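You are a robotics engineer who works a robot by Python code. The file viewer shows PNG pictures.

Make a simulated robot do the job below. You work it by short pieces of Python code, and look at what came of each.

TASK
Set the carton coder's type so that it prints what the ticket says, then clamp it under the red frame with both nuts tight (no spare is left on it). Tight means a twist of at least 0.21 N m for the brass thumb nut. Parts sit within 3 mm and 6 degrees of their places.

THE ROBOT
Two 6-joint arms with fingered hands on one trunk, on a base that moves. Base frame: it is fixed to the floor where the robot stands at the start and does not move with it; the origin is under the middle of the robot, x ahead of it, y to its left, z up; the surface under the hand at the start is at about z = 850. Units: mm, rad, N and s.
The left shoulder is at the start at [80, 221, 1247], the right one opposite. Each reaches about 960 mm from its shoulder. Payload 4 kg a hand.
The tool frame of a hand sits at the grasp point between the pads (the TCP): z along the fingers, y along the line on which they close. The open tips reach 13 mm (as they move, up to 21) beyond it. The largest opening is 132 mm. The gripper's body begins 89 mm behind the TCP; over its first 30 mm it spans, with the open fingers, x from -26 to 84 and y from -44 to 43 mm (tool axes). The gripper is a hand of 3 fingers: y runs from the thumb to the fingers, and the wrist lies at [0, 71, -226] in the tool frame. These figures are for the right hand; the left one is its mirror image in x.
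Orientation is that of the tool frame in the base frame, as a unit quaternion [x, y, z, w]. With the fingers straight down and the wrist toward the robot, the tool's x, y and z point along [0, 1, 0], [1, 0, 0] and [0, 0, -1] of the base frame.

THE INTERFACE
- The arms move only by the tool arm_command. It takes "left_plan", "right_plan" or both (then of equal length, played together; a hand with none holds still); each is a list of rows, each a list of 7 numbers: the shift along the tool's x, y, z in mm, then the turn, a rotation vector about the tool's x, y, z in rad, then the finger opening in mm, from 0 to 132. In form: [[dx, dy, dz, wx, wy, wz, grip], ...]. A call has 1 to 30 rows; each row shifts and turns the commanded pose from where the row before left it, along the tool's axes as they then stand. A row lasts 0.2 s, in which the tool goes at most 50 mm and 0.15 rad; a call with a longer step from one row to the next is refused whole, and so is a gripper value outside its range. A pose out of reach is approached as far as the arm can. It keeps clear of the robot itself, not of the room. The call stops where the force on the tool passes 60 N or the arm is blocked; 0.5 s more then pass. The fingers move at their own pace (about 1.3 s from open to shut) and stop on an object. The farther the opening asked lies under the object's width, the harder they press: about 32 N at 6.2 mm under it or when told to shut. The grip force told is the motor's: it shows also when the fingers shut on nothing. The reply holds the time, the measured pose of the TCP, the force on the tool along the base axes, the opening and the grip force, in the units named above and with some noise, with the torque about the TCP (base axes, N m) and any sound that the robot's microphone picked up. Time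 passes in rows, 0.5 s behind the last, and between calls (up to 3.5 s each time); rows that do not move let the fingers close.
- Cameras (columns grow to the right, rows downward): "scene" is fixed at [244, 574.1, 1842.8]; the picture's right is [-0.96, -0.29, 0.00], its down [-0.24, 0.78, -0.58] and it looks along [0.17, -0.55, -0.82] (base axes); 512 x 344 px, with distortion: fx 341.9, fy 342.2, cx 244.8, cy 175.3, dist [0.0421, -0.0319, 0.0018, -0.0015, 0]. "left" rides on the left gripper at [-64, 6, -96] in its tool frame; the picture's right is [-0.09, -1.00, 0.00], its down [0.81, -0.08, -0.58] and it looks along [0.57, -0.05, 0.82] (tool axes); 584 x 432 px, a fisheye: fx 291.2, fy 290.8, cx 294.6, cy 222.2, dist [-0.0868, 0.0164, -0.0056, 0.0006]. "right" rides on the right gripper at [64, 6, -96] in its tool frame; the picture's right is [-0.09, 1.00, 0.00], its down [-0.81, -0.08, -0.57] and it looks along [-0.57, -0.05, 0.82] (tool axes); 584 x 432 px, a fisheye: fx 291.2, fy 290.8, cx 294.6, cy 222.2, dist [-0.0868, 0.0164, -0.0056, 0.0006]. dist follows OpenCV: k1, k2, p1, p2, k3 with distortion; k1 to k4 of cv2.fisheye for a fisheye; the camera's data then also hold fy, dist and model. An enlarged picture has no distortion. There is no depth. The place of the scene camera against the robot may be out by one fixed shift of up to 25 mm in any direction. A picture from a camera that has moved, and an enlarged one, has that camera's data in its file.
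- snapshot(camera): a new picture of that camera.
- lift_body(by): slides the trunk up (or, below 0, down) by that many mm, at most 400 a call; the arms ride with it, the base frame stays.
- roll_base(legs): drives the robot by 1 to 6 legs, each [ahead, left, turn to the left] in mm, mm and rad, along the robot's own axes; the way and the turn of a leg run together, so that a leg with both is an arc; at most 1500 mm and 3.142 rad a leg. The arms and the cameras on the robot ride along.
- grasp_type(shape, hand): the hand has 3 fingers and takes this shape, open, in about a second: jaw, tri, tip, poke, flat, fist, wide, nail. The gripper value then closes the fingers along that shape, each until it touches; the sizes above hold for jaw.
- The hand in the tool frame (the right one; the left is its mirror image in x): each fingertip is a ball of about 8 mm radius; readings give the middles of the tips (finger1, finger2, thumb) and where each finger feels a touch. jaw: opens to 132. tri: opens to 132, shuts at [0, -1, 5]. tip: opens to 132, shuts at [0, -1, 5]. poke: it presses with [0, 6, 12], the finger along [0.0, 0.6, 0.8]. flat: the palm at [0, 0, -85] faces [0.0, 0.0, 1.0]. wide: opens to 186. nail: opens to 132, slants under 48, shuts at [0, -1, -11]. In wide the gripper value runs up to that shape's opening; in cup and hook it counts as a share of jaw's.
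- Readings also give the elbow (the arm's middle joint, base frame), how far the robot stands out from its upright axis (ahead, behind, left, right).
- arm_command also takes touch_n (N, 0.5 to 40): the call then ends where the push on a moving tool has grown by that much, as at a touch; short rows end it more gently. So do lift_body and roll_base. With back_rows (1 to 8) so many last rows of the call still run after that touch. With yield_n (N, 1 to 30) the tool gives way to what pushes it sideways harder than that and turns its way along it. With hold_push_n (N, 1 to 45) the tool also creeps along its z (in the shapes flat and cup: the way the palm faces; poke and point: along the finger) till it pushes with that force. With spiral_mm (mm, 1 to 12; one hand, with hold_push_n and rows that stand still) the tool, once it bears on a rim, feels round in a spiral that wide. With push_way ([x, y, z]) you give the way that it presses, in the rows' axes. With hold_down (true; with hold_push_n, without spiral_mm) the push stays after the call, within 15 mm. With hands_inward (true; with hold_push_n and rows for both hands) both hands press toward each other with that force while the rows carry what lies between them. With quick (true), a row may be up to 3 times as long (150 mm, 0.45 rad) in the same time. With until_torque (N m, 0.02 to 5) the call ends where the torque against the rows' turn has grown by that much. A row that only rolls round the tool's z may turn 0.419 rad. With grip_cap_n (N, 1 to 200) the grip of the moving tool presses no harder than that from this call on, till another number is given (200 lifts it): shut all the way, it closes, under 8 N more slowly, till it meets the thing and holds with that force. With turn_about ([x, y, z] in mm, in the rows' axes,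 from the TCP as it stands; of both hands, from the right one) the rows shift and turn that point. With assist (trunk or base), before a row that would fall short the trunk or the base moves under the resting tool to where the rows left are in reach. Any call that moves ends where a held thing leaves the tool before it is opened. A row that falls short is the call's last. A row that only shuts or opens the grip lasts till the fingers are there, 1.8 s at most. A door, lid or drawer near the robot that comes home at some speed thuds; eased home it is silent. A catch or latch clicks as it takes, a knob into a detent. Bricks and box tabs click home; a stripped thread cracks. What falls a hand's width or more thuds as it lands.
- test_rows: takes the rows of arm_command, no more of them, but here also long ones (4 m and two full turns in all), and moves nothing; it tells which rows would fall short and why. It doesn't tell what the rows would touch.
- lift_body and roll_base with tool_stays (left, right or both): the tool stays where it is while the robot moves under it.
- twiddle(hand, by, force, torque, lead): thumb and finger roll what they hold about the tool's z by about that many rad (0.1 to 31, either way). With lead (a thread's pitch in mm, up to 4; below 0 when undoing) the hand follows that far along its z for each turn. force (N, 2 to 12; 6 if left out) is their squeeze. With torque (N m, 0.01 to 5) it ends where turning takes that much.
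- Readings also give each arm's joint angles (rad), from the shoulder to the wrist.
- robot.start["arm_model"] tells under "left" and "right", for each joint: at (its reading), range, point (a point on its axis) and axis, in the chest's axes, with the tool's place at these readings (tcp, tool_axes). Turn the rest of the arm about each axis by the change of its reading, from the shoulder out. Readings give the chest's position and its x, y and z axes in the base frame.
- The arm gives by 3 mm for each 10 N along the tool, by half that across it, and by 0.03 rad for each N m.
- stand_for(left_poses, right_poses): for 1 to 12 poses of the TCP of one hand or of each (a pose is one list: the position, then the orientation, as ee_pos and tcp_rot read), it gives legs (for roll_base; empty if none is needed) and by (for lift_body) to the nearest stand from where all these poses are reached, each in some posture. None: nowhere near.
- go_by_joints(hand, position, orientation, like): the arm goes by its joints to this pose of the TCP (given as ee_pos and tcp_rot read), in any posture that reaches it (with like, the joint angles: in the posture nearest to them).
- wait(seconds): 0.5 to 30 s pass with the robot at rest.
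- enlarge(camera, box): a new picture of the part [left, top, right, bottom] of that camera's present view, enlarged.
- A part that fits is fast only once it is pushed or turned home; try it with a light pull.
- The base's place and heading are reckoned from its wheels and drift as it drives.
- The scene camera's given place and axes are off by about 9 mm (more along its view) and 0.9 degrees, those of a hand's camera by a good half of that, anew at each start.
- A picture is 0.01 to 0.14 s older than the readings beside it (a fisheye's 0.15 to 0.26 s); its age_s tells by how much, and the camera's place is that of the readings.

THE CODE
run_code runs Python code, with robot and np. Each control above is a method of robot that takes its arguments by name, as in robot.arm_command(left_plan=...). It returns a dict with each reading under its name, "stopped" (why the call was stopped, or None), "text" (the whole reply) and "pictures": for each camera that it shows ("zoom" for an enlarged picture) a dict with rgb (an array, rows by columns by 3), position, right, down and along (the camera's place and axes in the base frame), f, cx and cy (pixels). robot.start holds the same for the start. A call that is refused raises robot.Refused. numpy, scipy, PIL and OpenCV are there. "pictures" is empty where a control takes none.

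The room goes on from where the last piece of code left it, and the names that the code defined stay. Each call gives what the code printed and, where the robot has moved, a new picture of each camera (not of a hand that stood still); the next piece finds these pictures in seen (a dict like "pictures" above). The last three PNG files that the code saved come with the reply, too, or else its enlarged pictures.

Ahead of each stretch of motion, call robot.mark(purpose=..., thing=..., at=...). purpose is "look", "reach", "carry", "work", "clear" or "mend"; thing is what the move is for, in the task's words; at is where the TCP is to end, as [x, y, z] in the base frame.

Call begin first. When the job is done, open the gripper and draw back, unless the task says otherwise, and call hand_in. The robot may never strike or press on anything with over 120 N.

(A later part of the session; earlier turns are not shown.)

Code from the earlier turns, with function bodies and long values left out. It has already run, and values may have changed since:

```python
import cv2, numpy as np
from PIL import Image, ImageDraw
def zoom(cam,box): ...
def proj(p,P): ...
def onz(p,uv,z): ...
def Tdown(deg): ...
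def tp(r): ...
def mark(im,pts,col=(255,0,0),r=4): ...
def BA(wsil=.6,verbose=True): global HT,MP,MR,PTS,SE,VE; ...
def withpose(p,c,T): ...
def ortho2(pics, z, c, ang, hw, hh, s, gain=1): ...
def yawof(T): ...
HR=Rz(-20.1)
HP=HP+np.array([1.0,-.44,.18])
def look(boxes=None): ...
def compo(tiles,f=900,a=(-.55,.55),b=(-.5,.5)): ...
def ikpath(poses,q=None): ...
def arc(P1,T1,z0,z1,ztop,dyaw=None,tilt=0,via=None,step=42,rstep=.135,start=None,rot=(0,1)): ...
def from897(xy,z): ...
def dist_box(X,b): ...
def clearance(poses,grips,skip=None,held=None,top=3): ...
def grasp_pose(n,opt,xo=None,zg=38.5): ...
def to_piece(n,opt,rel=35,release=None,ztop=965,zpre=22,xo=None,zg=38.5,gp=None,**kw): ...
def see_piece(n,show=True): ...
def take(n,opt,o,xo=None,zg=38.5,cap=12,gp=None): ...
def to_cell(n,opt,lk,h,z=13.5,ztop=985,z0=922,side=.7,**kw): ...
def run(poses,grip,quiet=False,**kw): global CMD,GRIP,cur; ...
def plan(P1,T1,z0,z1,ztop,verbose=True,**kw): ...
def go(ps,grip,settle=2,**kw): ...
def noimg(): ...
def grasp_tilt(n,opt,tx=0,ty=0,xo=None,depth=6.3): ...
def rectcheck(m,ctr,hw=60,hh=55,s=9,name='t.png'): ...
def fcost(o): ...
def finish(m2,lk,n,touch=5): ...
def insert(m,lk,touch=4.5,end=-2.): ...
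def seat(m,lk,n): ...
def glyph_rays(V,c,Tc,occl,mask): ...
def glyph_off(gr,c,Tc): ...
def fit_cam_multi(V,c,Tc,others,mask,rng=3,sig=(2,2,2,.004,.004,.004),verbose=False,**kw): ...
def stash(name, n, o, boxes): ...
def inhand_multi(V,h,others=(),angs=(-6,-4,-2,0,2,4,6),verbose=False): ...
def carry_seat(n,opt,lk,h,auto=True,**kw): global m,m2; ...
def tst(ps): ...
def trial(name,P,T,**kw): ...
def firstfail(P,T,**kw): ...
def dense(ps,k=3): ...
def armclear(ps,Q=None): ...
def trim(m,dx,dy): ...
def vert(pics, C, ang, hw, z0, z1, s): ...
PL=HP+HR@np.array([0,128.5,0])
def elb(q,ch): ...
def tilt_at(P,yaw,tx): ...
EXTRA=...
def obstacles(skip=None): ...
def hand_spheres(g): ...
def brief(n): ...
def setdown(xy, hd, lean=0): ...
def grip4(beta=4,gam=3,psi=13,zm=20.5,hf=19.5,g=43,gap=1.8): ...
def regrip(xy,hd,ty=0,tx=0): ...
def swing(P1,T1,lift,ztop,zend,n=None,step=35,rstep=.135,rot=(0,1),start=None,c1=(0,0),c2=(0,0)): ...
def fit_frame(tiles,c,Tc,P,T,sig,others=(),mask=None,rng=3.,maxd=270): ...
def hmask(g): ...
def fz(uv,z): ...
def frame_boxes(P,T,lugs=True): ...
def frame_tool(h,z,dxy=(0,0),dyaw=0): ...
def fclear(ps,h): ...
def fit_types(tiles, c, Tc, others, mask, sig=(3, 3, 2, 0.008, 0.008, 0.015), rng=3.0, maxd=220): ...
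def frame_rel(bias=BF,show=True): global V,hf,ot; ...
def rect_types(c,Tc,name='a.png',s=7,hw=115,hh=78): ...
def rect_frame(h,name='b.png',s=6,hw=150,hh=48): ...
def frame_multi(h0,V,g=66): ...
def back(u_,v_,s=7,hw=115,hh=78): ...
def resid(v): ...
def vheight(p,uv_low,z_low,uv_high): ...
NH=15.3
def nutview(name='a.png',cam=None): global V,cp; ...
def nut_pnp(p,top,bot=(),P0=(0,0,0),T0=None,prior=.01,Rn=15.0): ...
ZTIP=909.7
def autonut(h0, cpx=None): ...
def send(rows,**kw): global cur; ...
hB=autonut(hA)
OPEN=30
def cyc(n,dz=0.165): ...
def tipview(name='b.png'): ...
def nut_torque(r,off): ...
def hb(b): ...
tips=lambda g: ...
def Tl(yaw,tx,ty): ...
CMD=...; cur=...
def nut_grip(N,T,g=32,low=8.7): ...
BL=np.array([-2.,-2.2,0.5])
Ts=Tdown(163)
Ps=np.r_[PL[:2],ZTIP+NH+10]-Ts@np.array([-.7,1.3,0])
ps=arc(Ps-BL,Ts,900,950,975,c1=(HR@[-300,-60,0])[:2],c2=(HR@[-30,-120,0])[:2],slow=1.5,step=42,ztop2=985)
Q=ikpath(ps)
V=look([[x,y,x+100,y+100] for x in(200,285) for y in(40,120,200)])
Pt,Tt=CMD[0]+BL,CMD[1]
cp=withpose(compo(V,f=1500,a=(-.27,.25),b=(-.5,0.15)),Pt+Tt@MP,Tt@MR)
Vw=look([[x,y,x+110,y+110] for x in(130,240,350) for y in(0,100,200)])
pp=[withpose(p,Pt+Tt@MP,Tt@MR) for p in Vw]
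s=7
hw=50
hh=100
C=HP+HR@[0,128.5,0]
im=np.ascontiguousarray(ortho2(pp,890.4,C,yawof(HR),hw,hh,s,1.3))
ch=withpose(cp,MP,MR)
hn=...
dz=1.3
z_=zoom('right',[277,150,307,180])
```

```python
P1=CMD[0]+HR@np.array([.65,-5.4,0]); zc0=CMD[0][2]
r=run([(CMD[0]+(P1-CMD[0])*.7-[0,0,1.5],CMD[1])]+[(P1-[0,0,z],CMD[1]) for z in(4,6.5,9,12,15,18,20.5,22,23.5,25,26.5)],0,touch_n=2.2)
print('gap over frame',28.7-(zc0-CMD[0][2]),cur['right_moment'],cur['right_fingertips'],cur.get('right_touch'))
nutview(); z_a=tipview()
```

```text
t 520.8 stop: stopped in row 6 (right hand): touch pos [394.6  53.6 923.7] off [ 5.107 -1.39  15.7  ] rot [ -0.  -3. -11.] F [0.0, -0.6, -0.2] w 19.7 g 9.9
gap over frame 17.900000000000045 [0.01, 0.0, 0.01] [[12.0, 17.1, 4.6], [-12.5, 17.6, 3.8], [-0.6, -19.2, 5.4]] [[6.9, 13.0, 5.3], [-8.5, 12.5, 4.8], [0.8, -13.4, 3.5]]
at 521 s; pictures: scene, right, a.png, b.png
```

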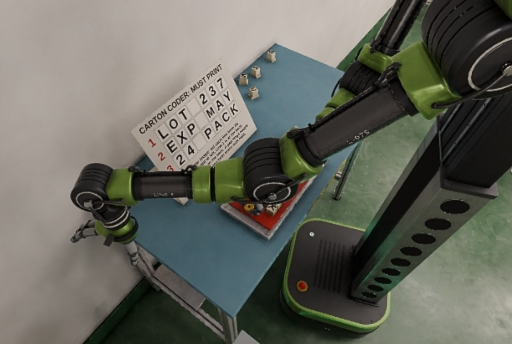

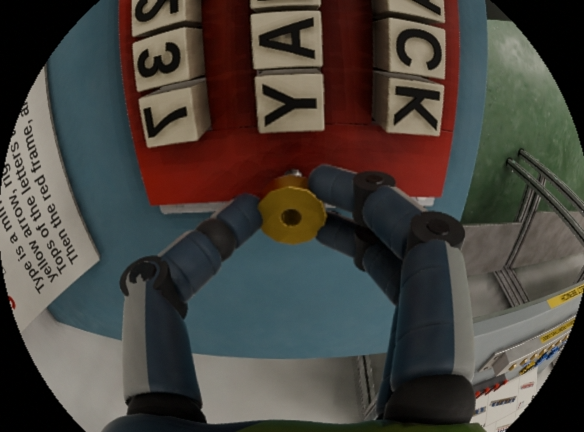

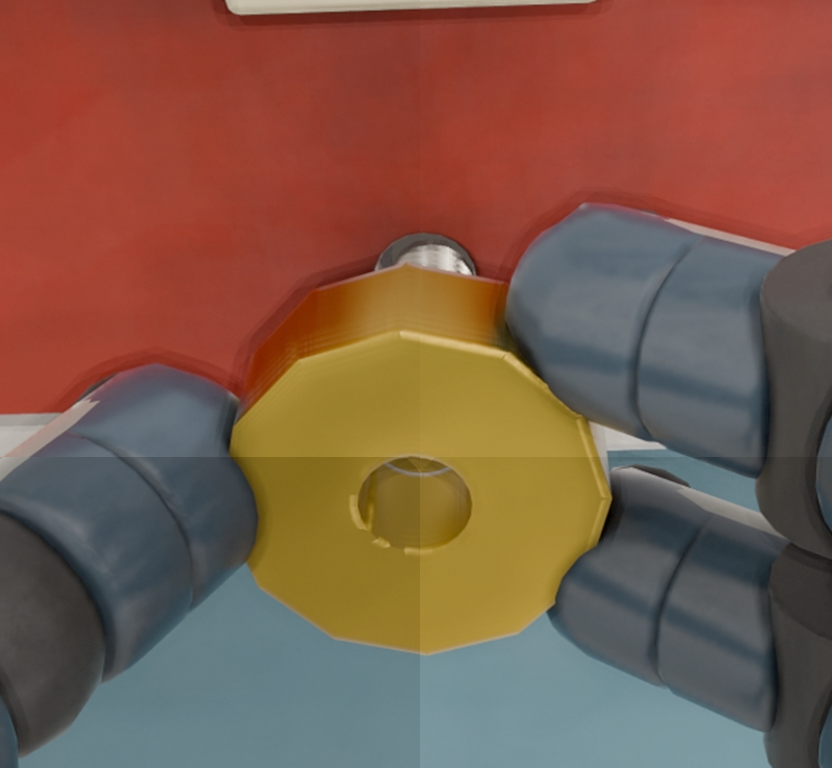

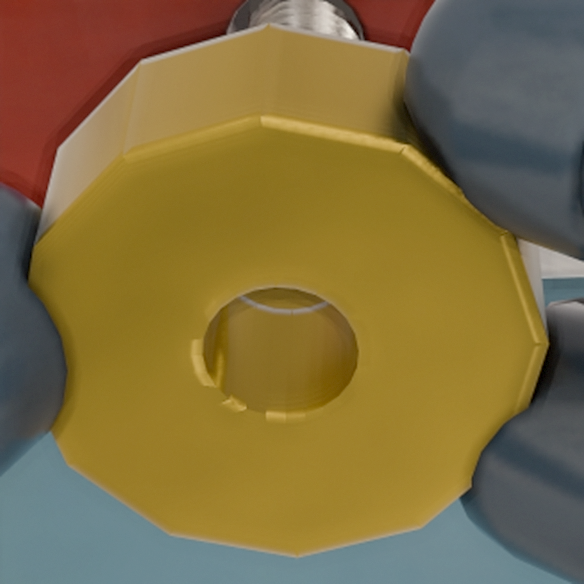

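```python
ch=withpose(cp,MP,MR)
hn=nut_pnp(ch,[(401,332),(506,349),(586,415),(611,498),(585,577),(517,635),(428,653),(333,638),(259,588),(229,445),(300,358)],[(406,265),(312,291),(250,357)],prior=.02)
Pt,Tt=CMD[0]+BL,CMD[1]; cw=withpose(cp,Pt+Tt@MP,Tt@MR)
print(hn)
for nm,u_,z in[('stud R',(473,272),891),('hole near',(426,233),890.4),('hole L',(375,272),890.4),('hole R',(477,276),890.4),('Y far top L',(240,14),910.3),('Y far top R',(585,2),910.3),('frame end',(30,414),890.4),('frame end',(700,0),890.4)][:-1]:
    print(nm,np.round((onz(cw,u_,z+dz)-HP)@HR,2))
print('nut',np.round((Pt+Tt@(hn['P']+hn['T']@[0,0,-NH])-HP)@HR,2),np.round((Pt+Tt@(hn['P'])-HP)@HR,2),np.degrees((HR.T@Tt@hn['T'])[:2,2]))
Vw=look([[x,y,x+110,y+110] for x in(130,240,350) for y in(0,100,200)])
pp=[withpose(p,Pt+Tt@MP,Tt@MR) for p in Vw]
im=np.ascontiguousarray(ortho2(pp,890.4+dz,C,yawof(HR),hw,hh,s,1.3))
for y in(12.7-6.2,-6.5,-29.5-6): im[::3,int(round((hw-y)*s))]=(255,255,0)
for x in(-88.2+1.1,1.1,88.2+1.1): im[int(round((hh-x)*s)),::3]=(255,255,0)
Image.fromarray(im).save('b.png')
```

```text
{'P': array([-0.689,  0.567, -0.974]), 'T': array([[ 0.   , -1.   , -0.015],
       [-1.   ,  0.   , -0.016],
       [ 0.016,  0.015, -1.   ]]), 'a': np.float64(-0.023263180435812065), 'hh': np.float64(11.367785748110737), 'rms': np.float64(3.064342338668814), 'w': array([-0.89,  0.88])}
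stud R [ -3.85 119.42  21.82]
hole near [  0.34 115.69  21.22]
hole L [  5.16 119.42  21.22]
hole R [ -4.22 120.13  21.22]
Y far top L [12.66 89.31 41.12]
Y far top R [-11.88  89.25  41.12]
frame end [ 39.59 133.52  21.22]
nut [  1.16 122.88  39.4 ] [  1.38 123.13  54.69] [0.841 0.926]
at 521 s; pictures: b.png
```

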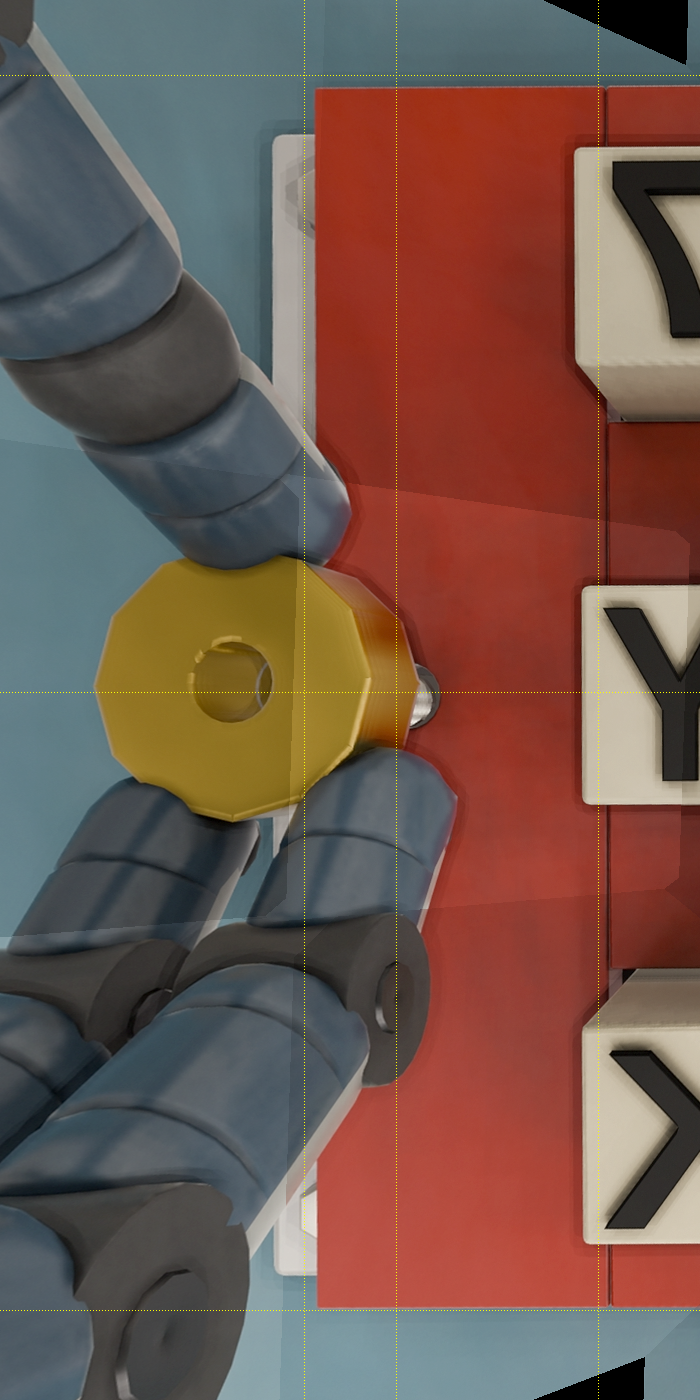

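```python
P1=CMD[0]+HR@np.array([-1.15,-1.15,0]); zc0=CMD[0][2]
r=run([(P1+[0,0,.5],CMD[1])]*2+[(P1-[0,0,z],CMD[1]) for z in(1,3,6,9,11.5,13,14.5,16,17.5)],0,touch_n=2.2)
print('gap over frame',19.5-(zc0-CMD[0][2]),cur['right_moment'],cur['right_fingertips'],cur.get('right_touch'))
nutview(); z_a=tipview()
```

```text
t 523.5 stop: stopped in row 11 (right hand): touch pos [391.8  52.8 910.4] off [ 3.782 -1.505  4.2  ] rot [ -0.  -3. -11.] F [1.3, 1.2, -2.1] w 19.7 g 10.2
gap over frame 6.199999999999932 [-0.03, -0.05, -0.01] [[11.7, 16.5, 5.6], [-12.5, 17.6, 3.8], [-0.5, -19.2, 4.2]] [[7.3, 13.4, 5.8], [-7.6, 14.4, 4.1], [0.7, -13.7, 4.1]]
at 523 s; pictures: scene, right, a.png, b.png
```

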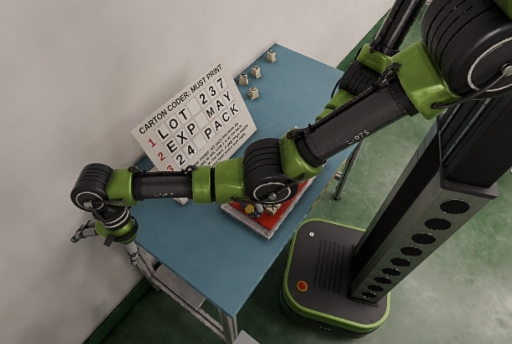

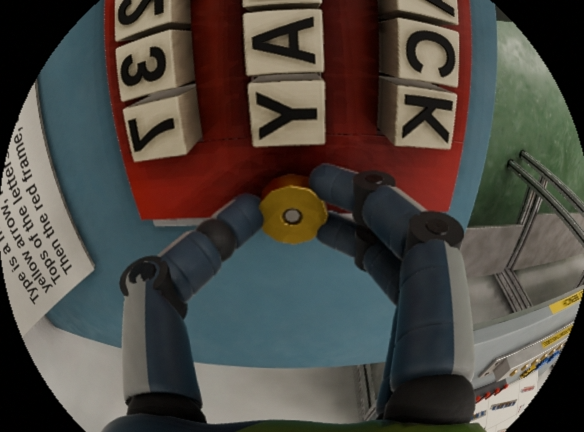

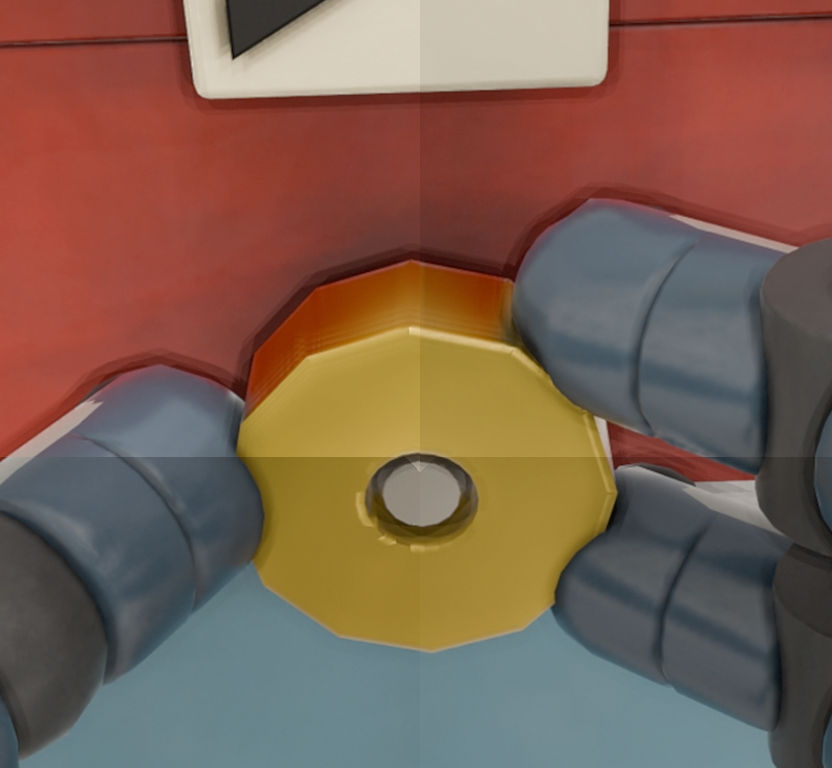

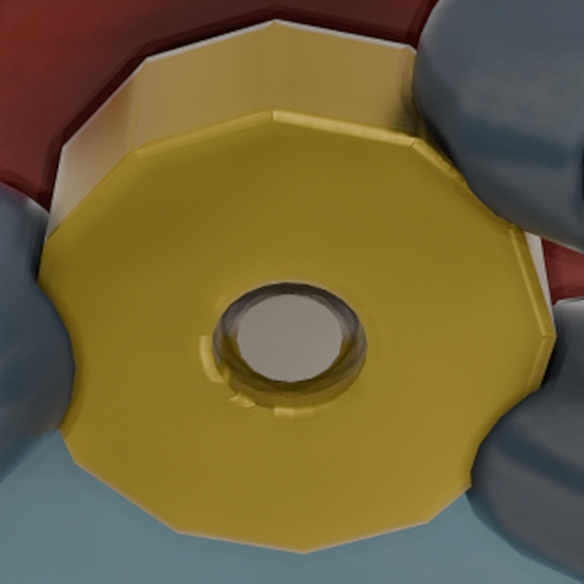

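```python
EXTRA['nutL']=[(np.r_[PL[:2],898.],HR,np.array([13,13,8.]),0)]
FW=(.17,.29,.31,.23,.12); BK=(.22,.38,.34,.18); print(sum(FW),sum(BK))
first=[[0,0,.04,0,0,w,0] for w in(.15,.26,.26,.14)]
rows=first+[[0,0,0,0,0,0,OPEN]]+[[0,0,0,0,0,-w,OPEN] for w in BK]
t=robot.test_rows(right_plan=rows)['text']; print(t[:300])
Q=ikpath([(CMD[0],Tdown(y)) for y in(163,140,116.5,150,181)]); print(np.round(Q,2))
def cyc(n,dz=0.225):
    rows=[]
    for i in range(n):
        rows+=[[0,0,0,0,0,0,OPEN]]+[[0,0,dz/len(BK),0,0,-w,OPEN] for w in BK]+[[0,0,0,0,0,0,0]]+[[0,0,dz/len(FW),0,0,w,0] for w in FW]
    return rows
if 'every row' in t:
    robot.mark(purpose='work',thing='second brass thumb nut',at=(CMD[0]-[0,0,5.5]).tolist())
    r=send(first,turn_about=[0,1.1,0],grip_cap_n=9,until_torque=0.15); print(autonut(hB))
    if not r['stopped'] and np.linalg.norm(r['right_contact_force'])<8:
        r=send(cyc(1,.15),turn_about=[0,1.1,0],grip_cap_n=9,until_torque=0.15); print(autonut(hB))
    z_b=tipview()
```

```text
1.12 1.12
every row is in reach
right fingertips at the last pose, as now bent (base frame): [[376.0, 41.0, 905.0], [375.0, 65.0, 907.0], [412.0, 53.0, 907.0]]
[[-1.03  0.3   0.    1.09 -0.71 -1.28 -1.64  0.73]
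 [-1.03  0.4   0.    0.94 -0.69 -1.5  -1.3   0.51]
 [-1.01  0.51  0.    0.76 -0.58 -1.67 -0.96  0.34]
 [-1.03  0.35  0.    1.01 -0.71 -1.4  -1.45  0.6 ]
 [-1.01  0.23  0.    1.18 -0.65 -1.09 -1.94  0.83]]
t 524.8 stop: None P [392.1  52.6 910. ] yaw 116.0 F [1.9, 1.1, -3.1] M [-0.04, 0.0, 0.0] w 20.0 g 8.8 []
{'P': array([-1.363,  1.105,  1.067]), 'a': np.float64(28.232788992188897), 's': np.float64(54.6)}
t 529.4 stop: None P [392.5  52.2 909.8] yaw 115.9 F [-1.6, -0.7, -0.2] M [-0.01, 0.02, 0.02] w 21.1 g 8.8 []
{'P': array([-1.105,  1.842,  0.761]), 'a': np.float64(28.4275076077226), 's': np.float64(55.5)}
at 529 s; pictures: scene, right, a.png, b.png
```

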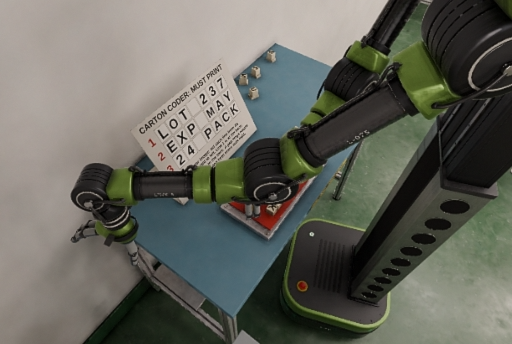

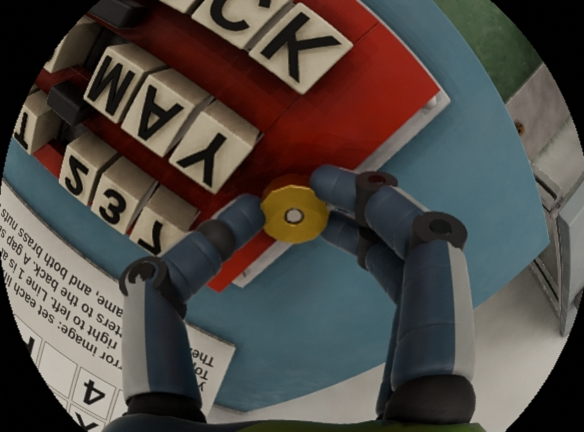

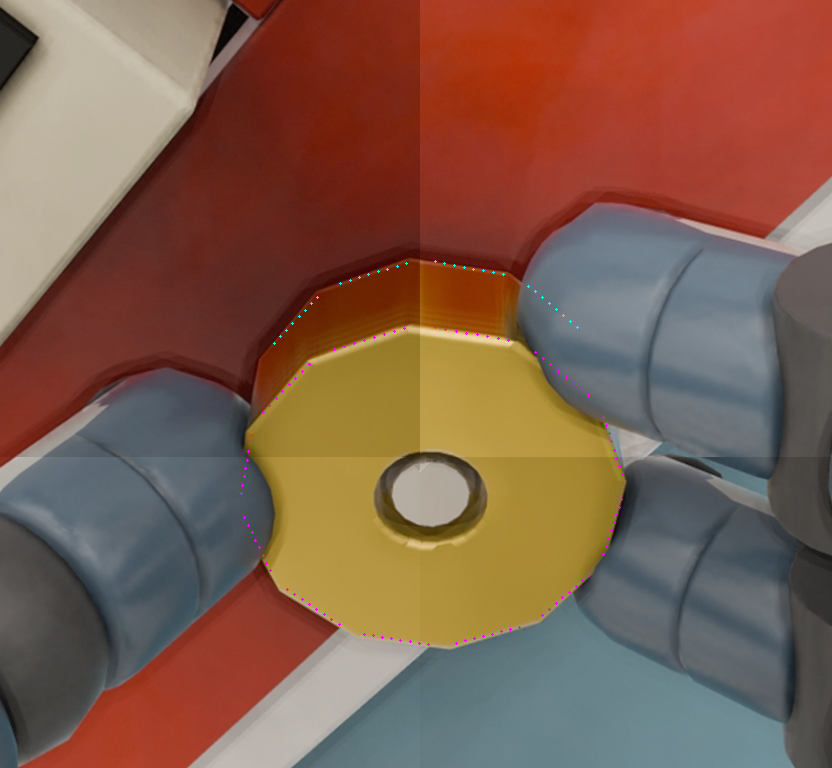

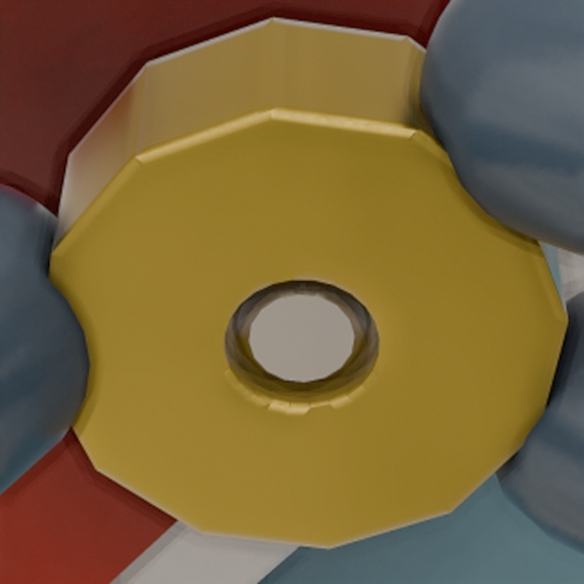

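```python
NS2=1
for k in range(6):
    r=send(cyc(2,.14),turn_about=[0,1.1,0],grip_cap_n=9,until_torque=0.15); NS2+=2
    if r['stopped'] or abs(r['right_moment'][2])>.1 or np.linalg.norm(r['right_contact_force'])>9: break
z_b=tipview(); print(NS2,autonut(hB))
```

```text
t 537.1 stop: None P [391.9  52.7 912.4] yaw 115.9 F [0.2, 0.7, 0.5] M [0.0, -0.02, 0.04] w 21.3 g 6.3 []
t 545.0 stop: None P [391.9  52.8 912.3] yaw 115.9 F [-1.1, 0.8, -1.0] M [0.0, 0.01, 0.06] w 22.4 g 9.1 []
t 552.4 stop: None P [391.5  52.5 911.8] yaw 115.9 F [-1.8, 0.2, -0.2] M [0.02, 0.02, 0.01] w 22.1 g 9.4 []
t 560.4 stop: None P [392.6  54.6 911.3] yaw 115.9 F [1.4, 0.8, 0.9] M [0.03, 0.0, 0.05] w 22.1 g 6.4 []
t 568.3 stop: None P [392.6  52.3 911.3] yaw 115.8 F [-0.4, -0.8, 0.4] M [0.0, 0.04, 0.06] w 22.1 g 8.6 []
t 575.7 stop: None P [392.2  52.4 911.6] yaw 115.8 F [-2.4, 0.5, 1.8] M [-0.01, 0.0, 0.02] w 21.4 g 9.2 []
13 {'P': array([-1.304,  1.11 ,  4.977]), 'a': np.float64(25.345490153660972), 's': np.float64(51.5)}
at 576 s; pictures: scene, b.png, a.png
```

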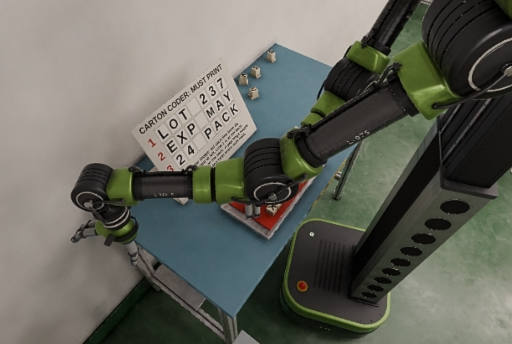

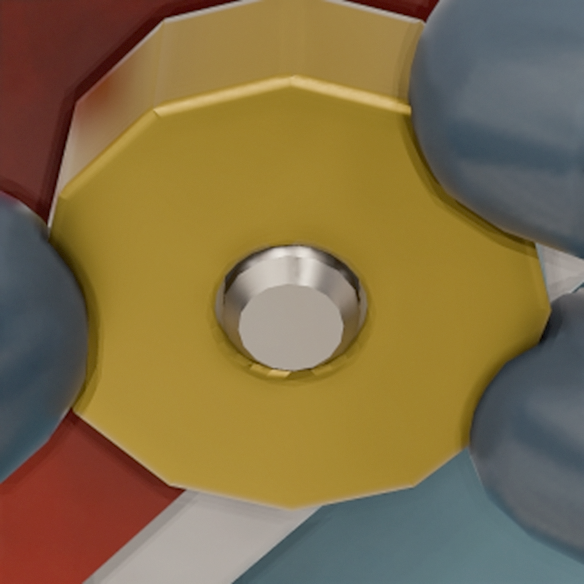

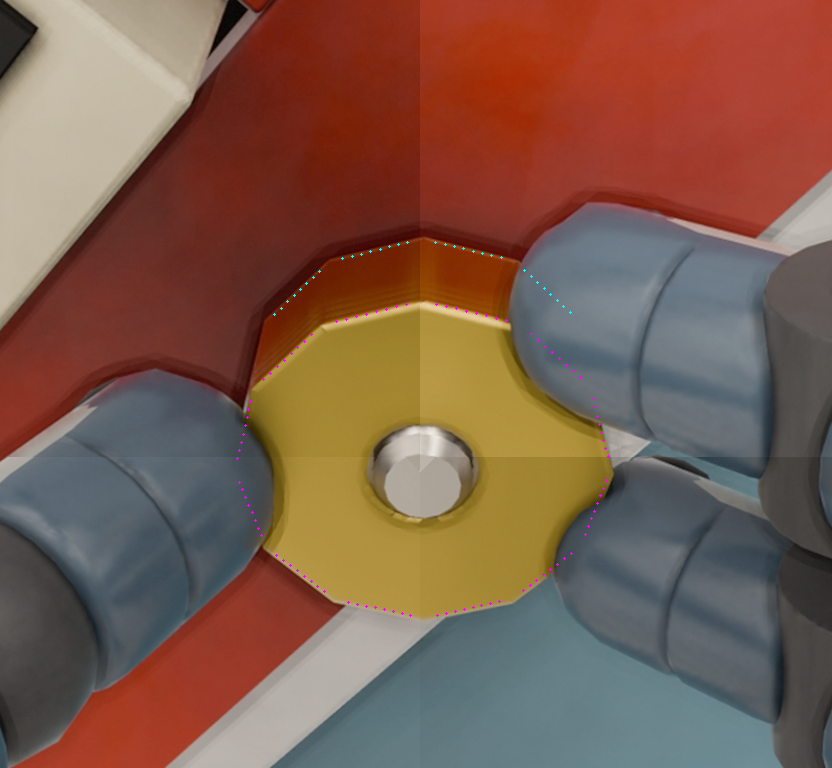

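```python
def lowcyc(n,extra):
    rows=cyc(n,.14)
    for i in range(1,5): rows[i][2]+=extra/4
    return rows
hq=autonut(hB)
for k in range(5):
    ex=float(np.clip(hq['P'][2]-0.6,0,4.5))
    r=send(lowcyc(2,ex),turn_about=[0,1.1,0],grip_cap_n=9,until_torque=0.15); NS2+=2
    hq=autonut(dict(P=np.array([-1.2,1.2,1.5]))); print('   ',ex,hq)
    if r['stopped'] or abs(r['right_moment'][2])>.1 or np.linalg.norm(r['right_contact_force'])>9: break
z_b=tipview(); print(NS2)
```

```text
t 583.0 stop: None P [393.   52.5 906.9] yaw 115.5 F [-0.9, -1.1, 0.4] M [0.03, 0.01, 0.03] w 23.9 g 8.5 []
    4.346778100846729 {'P': array([-0.468,  1.064, -0.63 ]), 'a': np.float64(28.243409094239826), 's': np.float64(53.1)}
t 591.5 stop: None P [392.2  53.1 907.2] yaw 115.8 F [-1.5, -2.3, 1.8] M [0.02, 0.04, 0.03] w 21.3 g 9.0 []
    0.0 {'P': array([-0.392,  1.566,  0.576]), 'a': np.float64(28.397474563459326), 's': np.float64(55.0)}
t 599.1 stop: None P [393.1  52.8 905.5] yaw 115.4 F [-2.0, 0.3, 0.0] M [0.05, 0.05, 0.05] w 21.4 g 8.8 []
    0.0 {'P': array([-0.259,  1.26 , -0.695]), 'a': np.float64(28.302307825562465), 's': np.float64(49.7)}
t 607.2 stop: None P [392.9  52.8 905.5] yaw 115.8 F [-1.1, -0.6, 0.6] M [0.03, 0.03, 0.05] w 22.0 g 8.9 []
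    0.0 {'P': array([-0.547,  1.073, -0.042]), 'a': np.float64(28.25242687636581), 's': np.float64(48.7)}
t 614.7 stop: None P [391.1  52.2 907.5] yaw 115.5 F [-1.6, 1.0, -1.0] M [0.06, 0.05, 0.07] w 22.6 g 6.5 []
    0.0 {'P': array([-0.919,  0.834,  0.005]), 'a': np.float64(28.170272624580793), 's': np.float64(46.4)}
23
at 615 s; pictures: scene, right, a.png, b.png
```

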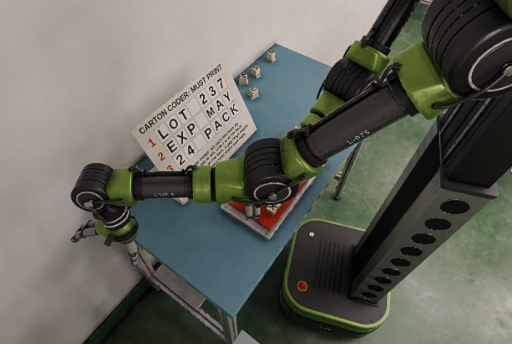

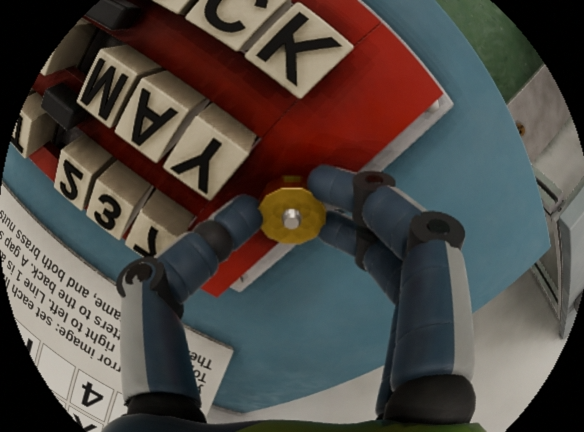

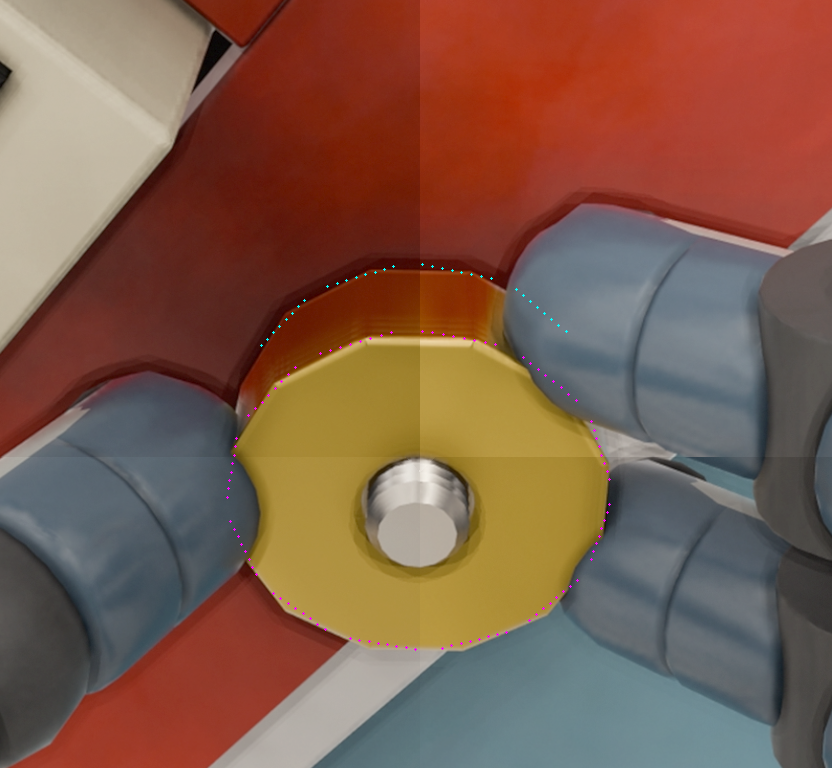

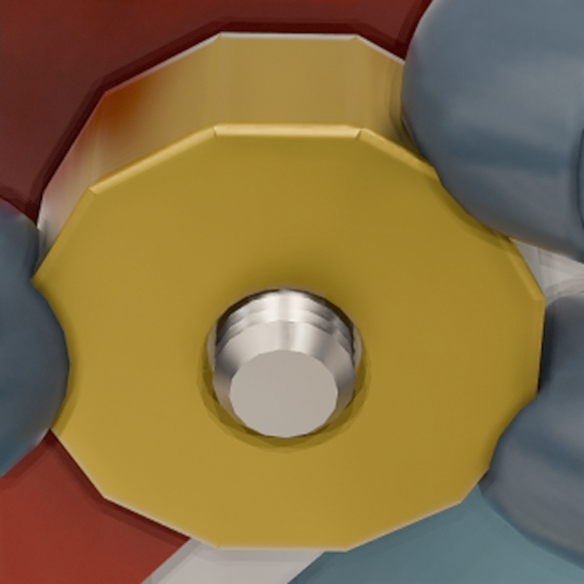

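```python
for k in range(5):
    r=send(cyc(1,.08),turn_about=[0,1.1,0],grip_cap_n=9,until_torque=0.14); NS2+=1
    if r['stopped'] or abs(r['right_moment'][2])>.1 or np.linalg.norm(r['right_contact_force'])>9: break
z_b=tipview(); print(NS2,autonut(dict(P=np.array([-1.2,1.2,.5]))),r['text'][-250:])
```

```text
t 619.2 stop: None P [392.6  52.2 905.4] yaw 115.7 F [-2.6, 0.0, -1.1] M [0.0, 0.02, 0.11] w 23.0 g 9.1 []
24 {'P': array([-1.156,  1.259,  0.258]), 'a': np.float64(28.268915956789314), 's': np.float64(52.4)} unk travel left (down, up): [-834.0, 6.0]
robot x, y, heading: [-3.1, -116.5, -0.006]
stands out: [770.0, 290.0, 466.0, 317.0]
chest position: [-1.7, -110.9, 1581.4]
chest axes: [[1.0, -0.0055, -0.0026], [0.0055, 1.0, -0.0017], [0.0026, 0.0017, 1.0]]
at 619 s; pictures: scene, b.png, a.png
```

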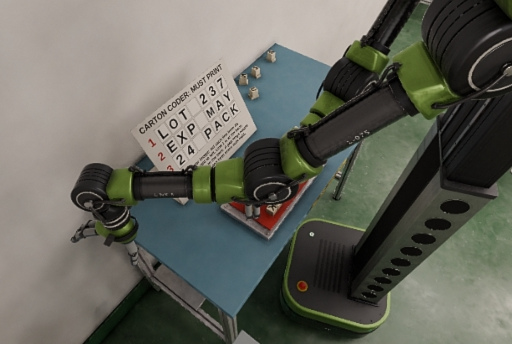

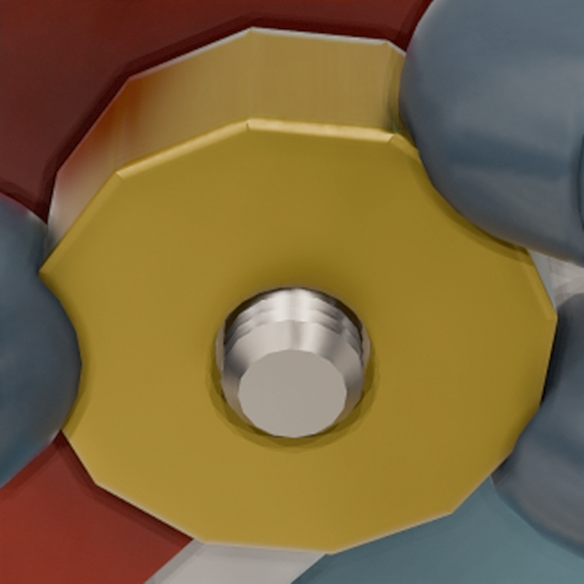

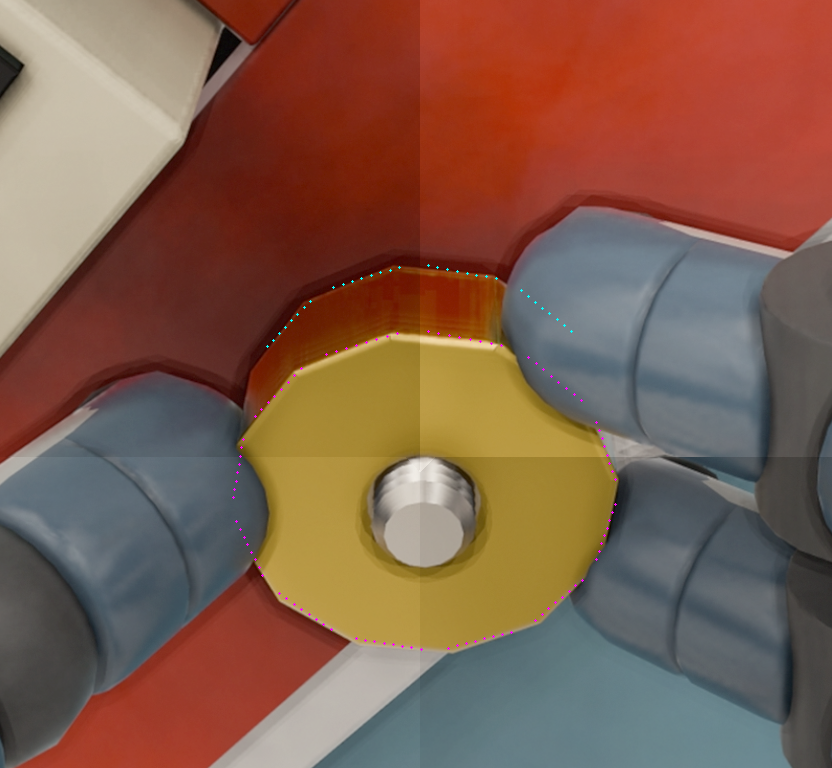

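```python
r=send([[0,0,0,0,0,0,OPEN]]+[[0,0,0,0,0,-w,OPEN] for w in BK]+[[0,0,0,0,0,0,OPEN]],turn_about=[0,1.1,0])
print(autonut(dict(P=np.array([-1.2,1.2,.5]))))
z_a=tipview('c.png')
r=send([[0,0,0,0,0,0,0]],grip_cap_n=24)
r=send([[0,0,0,0,0,.07,0]]*16,turn_about=[0,1.1,0],until_torque=0.25)
print(cur.get('right_touch')); print(autonut(dict(P=np.array([-1.2,1.2,.5])))); z_b=tipview()
```

```text
t 621.7 stop: None P [392.2  54.  906.1] yaw 179.8 F [-0.5, 0.2, 0.4] M [0.03, -0.02, 0.01] w 30.8 g 0.0 []
{'P': array([0.113, 0.902, 1.091]), 'a': np.float64(28.270527304556467), 's': np.float64(68.5)}
t 622.8 stop: None P [392.1  53.9 905.7] yaw 179.7 F [-0.2, -0.8, -0.3] M [-0.01, 0.03, 0.0] w 24.1 g 16.7 []
t 627.7 stop: stopped in row 11 (right hand): the torque grew by the amount asked; the commanded pose is now the measured one P [390.6  53.1 906.3] yaw 142.4 F [-2.4, -1.8, 0.5] M [0.01, 0.02, 0.18] w 23.2 g 23.9 []
[[7.9, 9.9, 3.9], [-8.9, 14.0, 5.3], [-1.4, -13.4, 2.7]]
{'P': array([-2.212,  0.511,  1.087]), 'a': np.float64(19.934225386540984), 's': np.float64(54.9)}
at 628 s; pictures: scene, right, c.png, a.png, b.png
```

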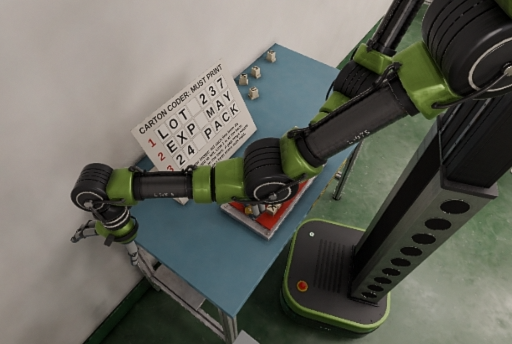

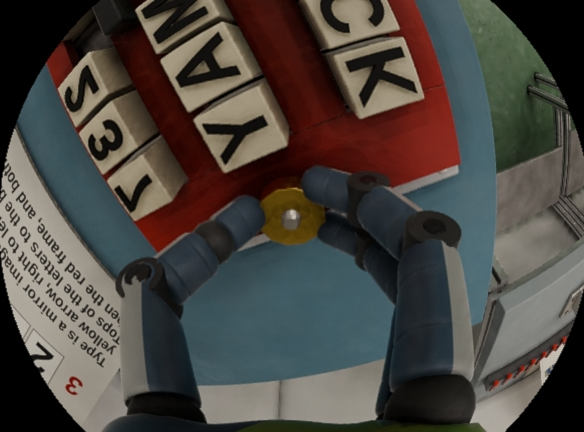

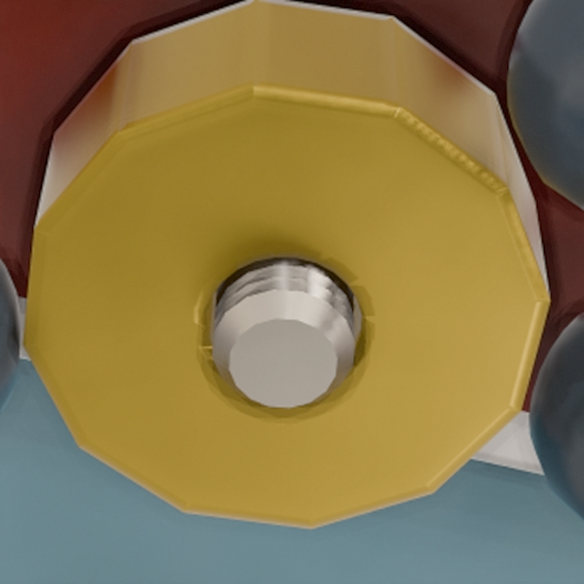

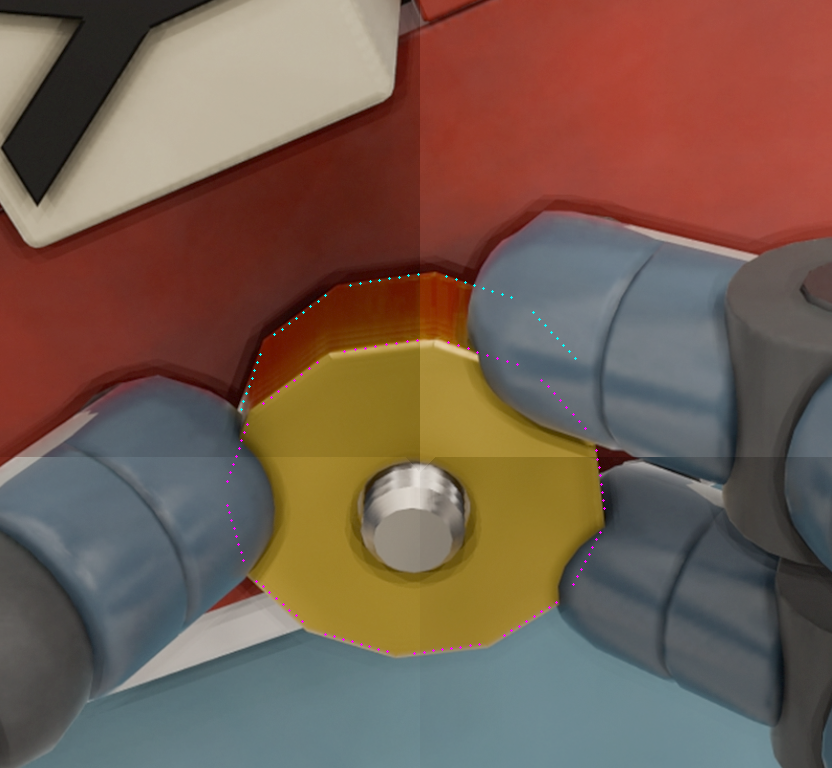

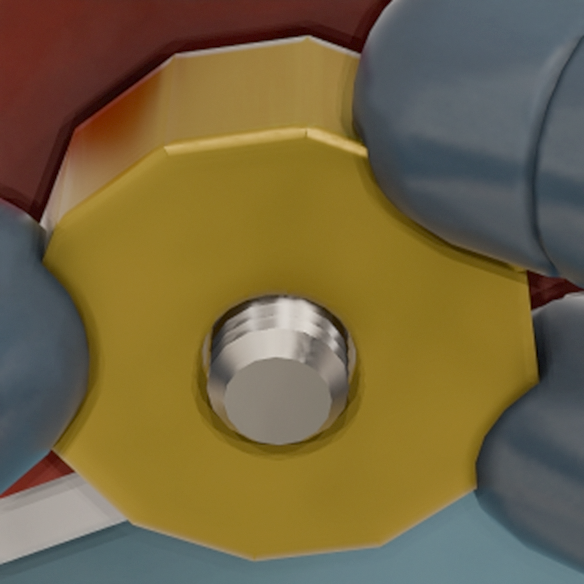

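```python
for k,w in enumerate((.10,.06,.05,.05,.05)):
    r=send([[0,0,0,0,0,w/2,0]]*2+[[0,0,0,0,0,0,0]],turn_about=[-1.5,1.0,0])
    hq=autonut(dict(P=np.array([-2.2,.8,1.]))); tq=nut_torque(r,hq['P']+[.8,0,0]); print('   twist %.3f'%tq,hq)
    if tq>0.30 or r['stopped']: break
r=robot.wait(seconds=0.5); cur=r; print(r['right_moment'],r['right_contact_force'],nut_torque(r,hq['P']+[.8,0,0]),r['text'][-200:])
z_b=tipview()
```

```text
t 628.7 stop: None P [390.3  53.  906. ] yaw 137.3 F [-2.6, -0.6, 0.9] M [0.06, 0.05, 0.25] w 23.2 g 23.9 []
   twist 0.247 {'P': array([-2.491,  0.422,  0.866]), 'a': np.float64(21.34974014399793), 's': np.float64(54.9)}
t 629.7 stop: None P [390.2  53.2 906.2] yaw 133.8 F [-1.5, -0.2, 0.6] M [0.04, 0.04, 0.28] w 22.7 g 23.8 []
   twist 0.278 {'P': array([-2.603,  0.334,  1.173]), 'a': np.float64(24.008863047508118), 's': np.float64(52.3)}
t 630.6 stop: None P [389.5  52.6 906.5] yaw 131.1 F [-1.4, -2.1, -0.4] M [0.05, 0.01, 0.29] w 22.6 g 24.5 []
   twist 0.290 {'P': array([-2.881,  0.478,  1.207]), 'a': np.float64(25.028193200496677), 's': np.float64(51.6)}
t 631.5 stop: None P [389.3  52.6 906.5] yaw 128.1 F [-1.1, -1.7, -0.4] M [0.01, 0.03, 0.31] w 22.6 g 24.4 []
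   twist 0.311 {'P': array([-2.845,  0.445,  1.134]), 'a': np.float64(26.200869810726882), 's': np.float64(50.6)}
[-0.03, 0.02, 0.31] [-1.4, -2.0, -1.0] 0.3104246717996278  y, heading: [-3.0, -116.5, -0.006]
stands out: [770.0, 290.0, 466.0, 317.0]
chest position: [-3.3, -113.6, 1581.4]
chest axes: [[1.0, -0.0056, -0.0025], [0.0056, 1.0, -0.0013], [0.0025, 0.0013, 1.0]]
at 632 s; pictures: scene, right, a.png, b.png
```

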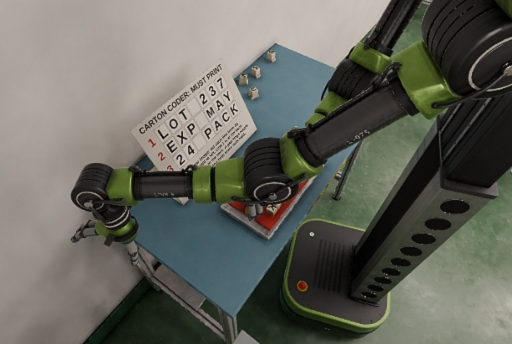

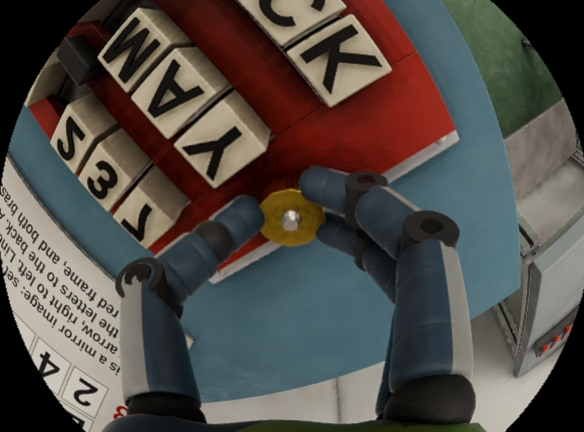

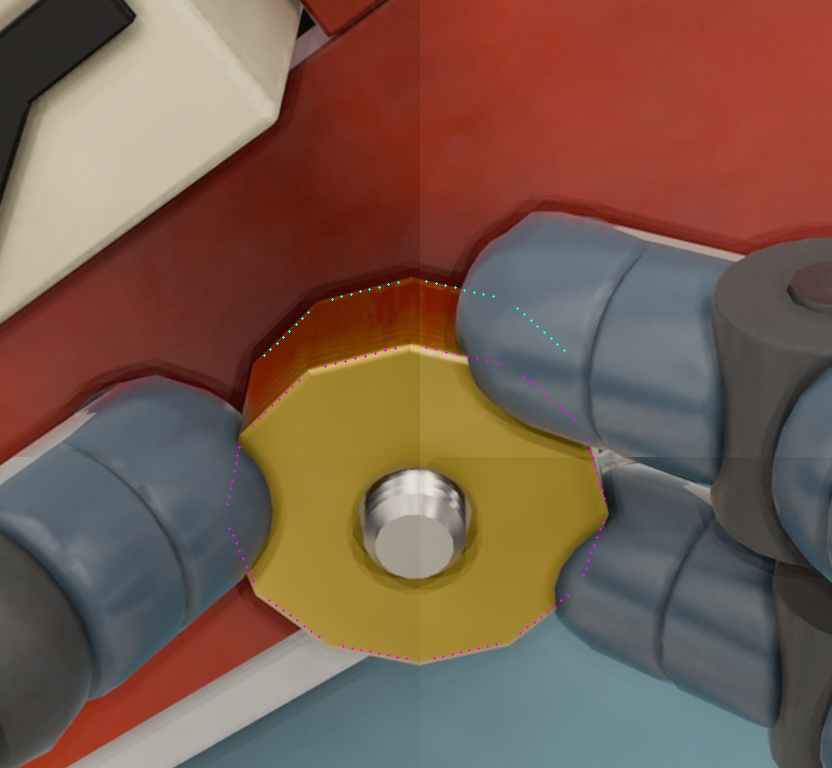

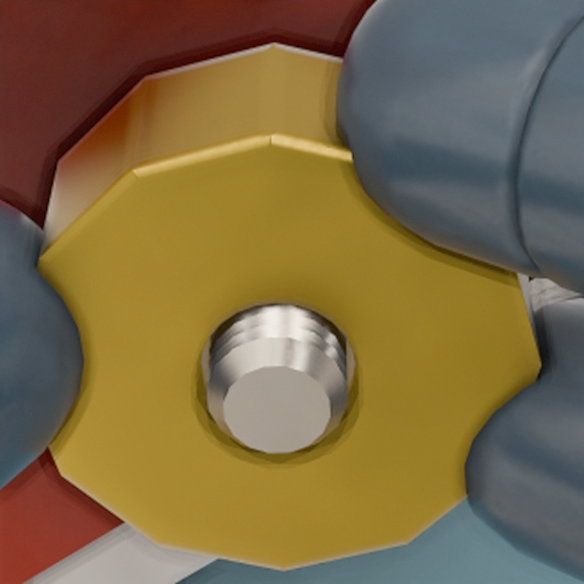

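```python
CMD=tp(cur); CMD=(CMD[0]-[3,-1,0],CMD[1])
Pe=np.array([290,-170,1070.]); Te=Tdown(150)
ps=swing(Pe,Te,45,1040,0,rot=(0,1))
g=[32,32]+list(np.minimum(132,np.linspace(40,190,len(ps)-2)))
print(len(ps),tst(ps),clearance(ps[2:],g[2:],top=3),ikpath(ps)[:,7].min(),np.round([p for p,_ in ps[:4]]).tolist())
if 'every' in tst(ps):
    robot.mark(purpose='clear',thing='second brass thumb nut',at=Pe.tolist())
    run([CMD],32,quiet=True,grip_cap_n=200)
    r=go(ps,g,settle=3)
    V=look([[x,y,x+100,y+100] for x in(160,245,330) for y in(40,125,210)])
    c,Tc=CMD[0]+[-2,-2,0]+CMD[1]@MP,CMD[1]@MR
    pp=[withpose(p,c,Tc) for p in V]
    Image.fromarray(ortho2(pp,905,HP,yawof(HR),200,125,4,1.2)).save('a.png')
    z_=zoom('scene',[200,30,400,170]); Image.fromarray(z_['rgb']).save('b.png')
    z_=zoom('scene',[125,55,265,205]); Image.fromarray(z_['rgb']).save('c.png')
```

```text
11 every row is in reach [('posts', 49.1), ('Y', 60.0), ('K', 60.5)] 0.14416038734125558 [[386.0, 54.0, 923.0], [386.0, 54.0, 956.0], [381.0, 40.0, 985.0], [370.0, 16.0, 1005.0]]
t 636.0 stop: None pos [ 292.6 -171.2 1068.5] off [ 2.6 -1.2 -1.5] rot [ -3.  -6. -12.] F [0.3, 0.2, 0.2] w 131.5 g 0.0
at 636 s; pictures: scene, right, a.png, b.png, c.png
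```

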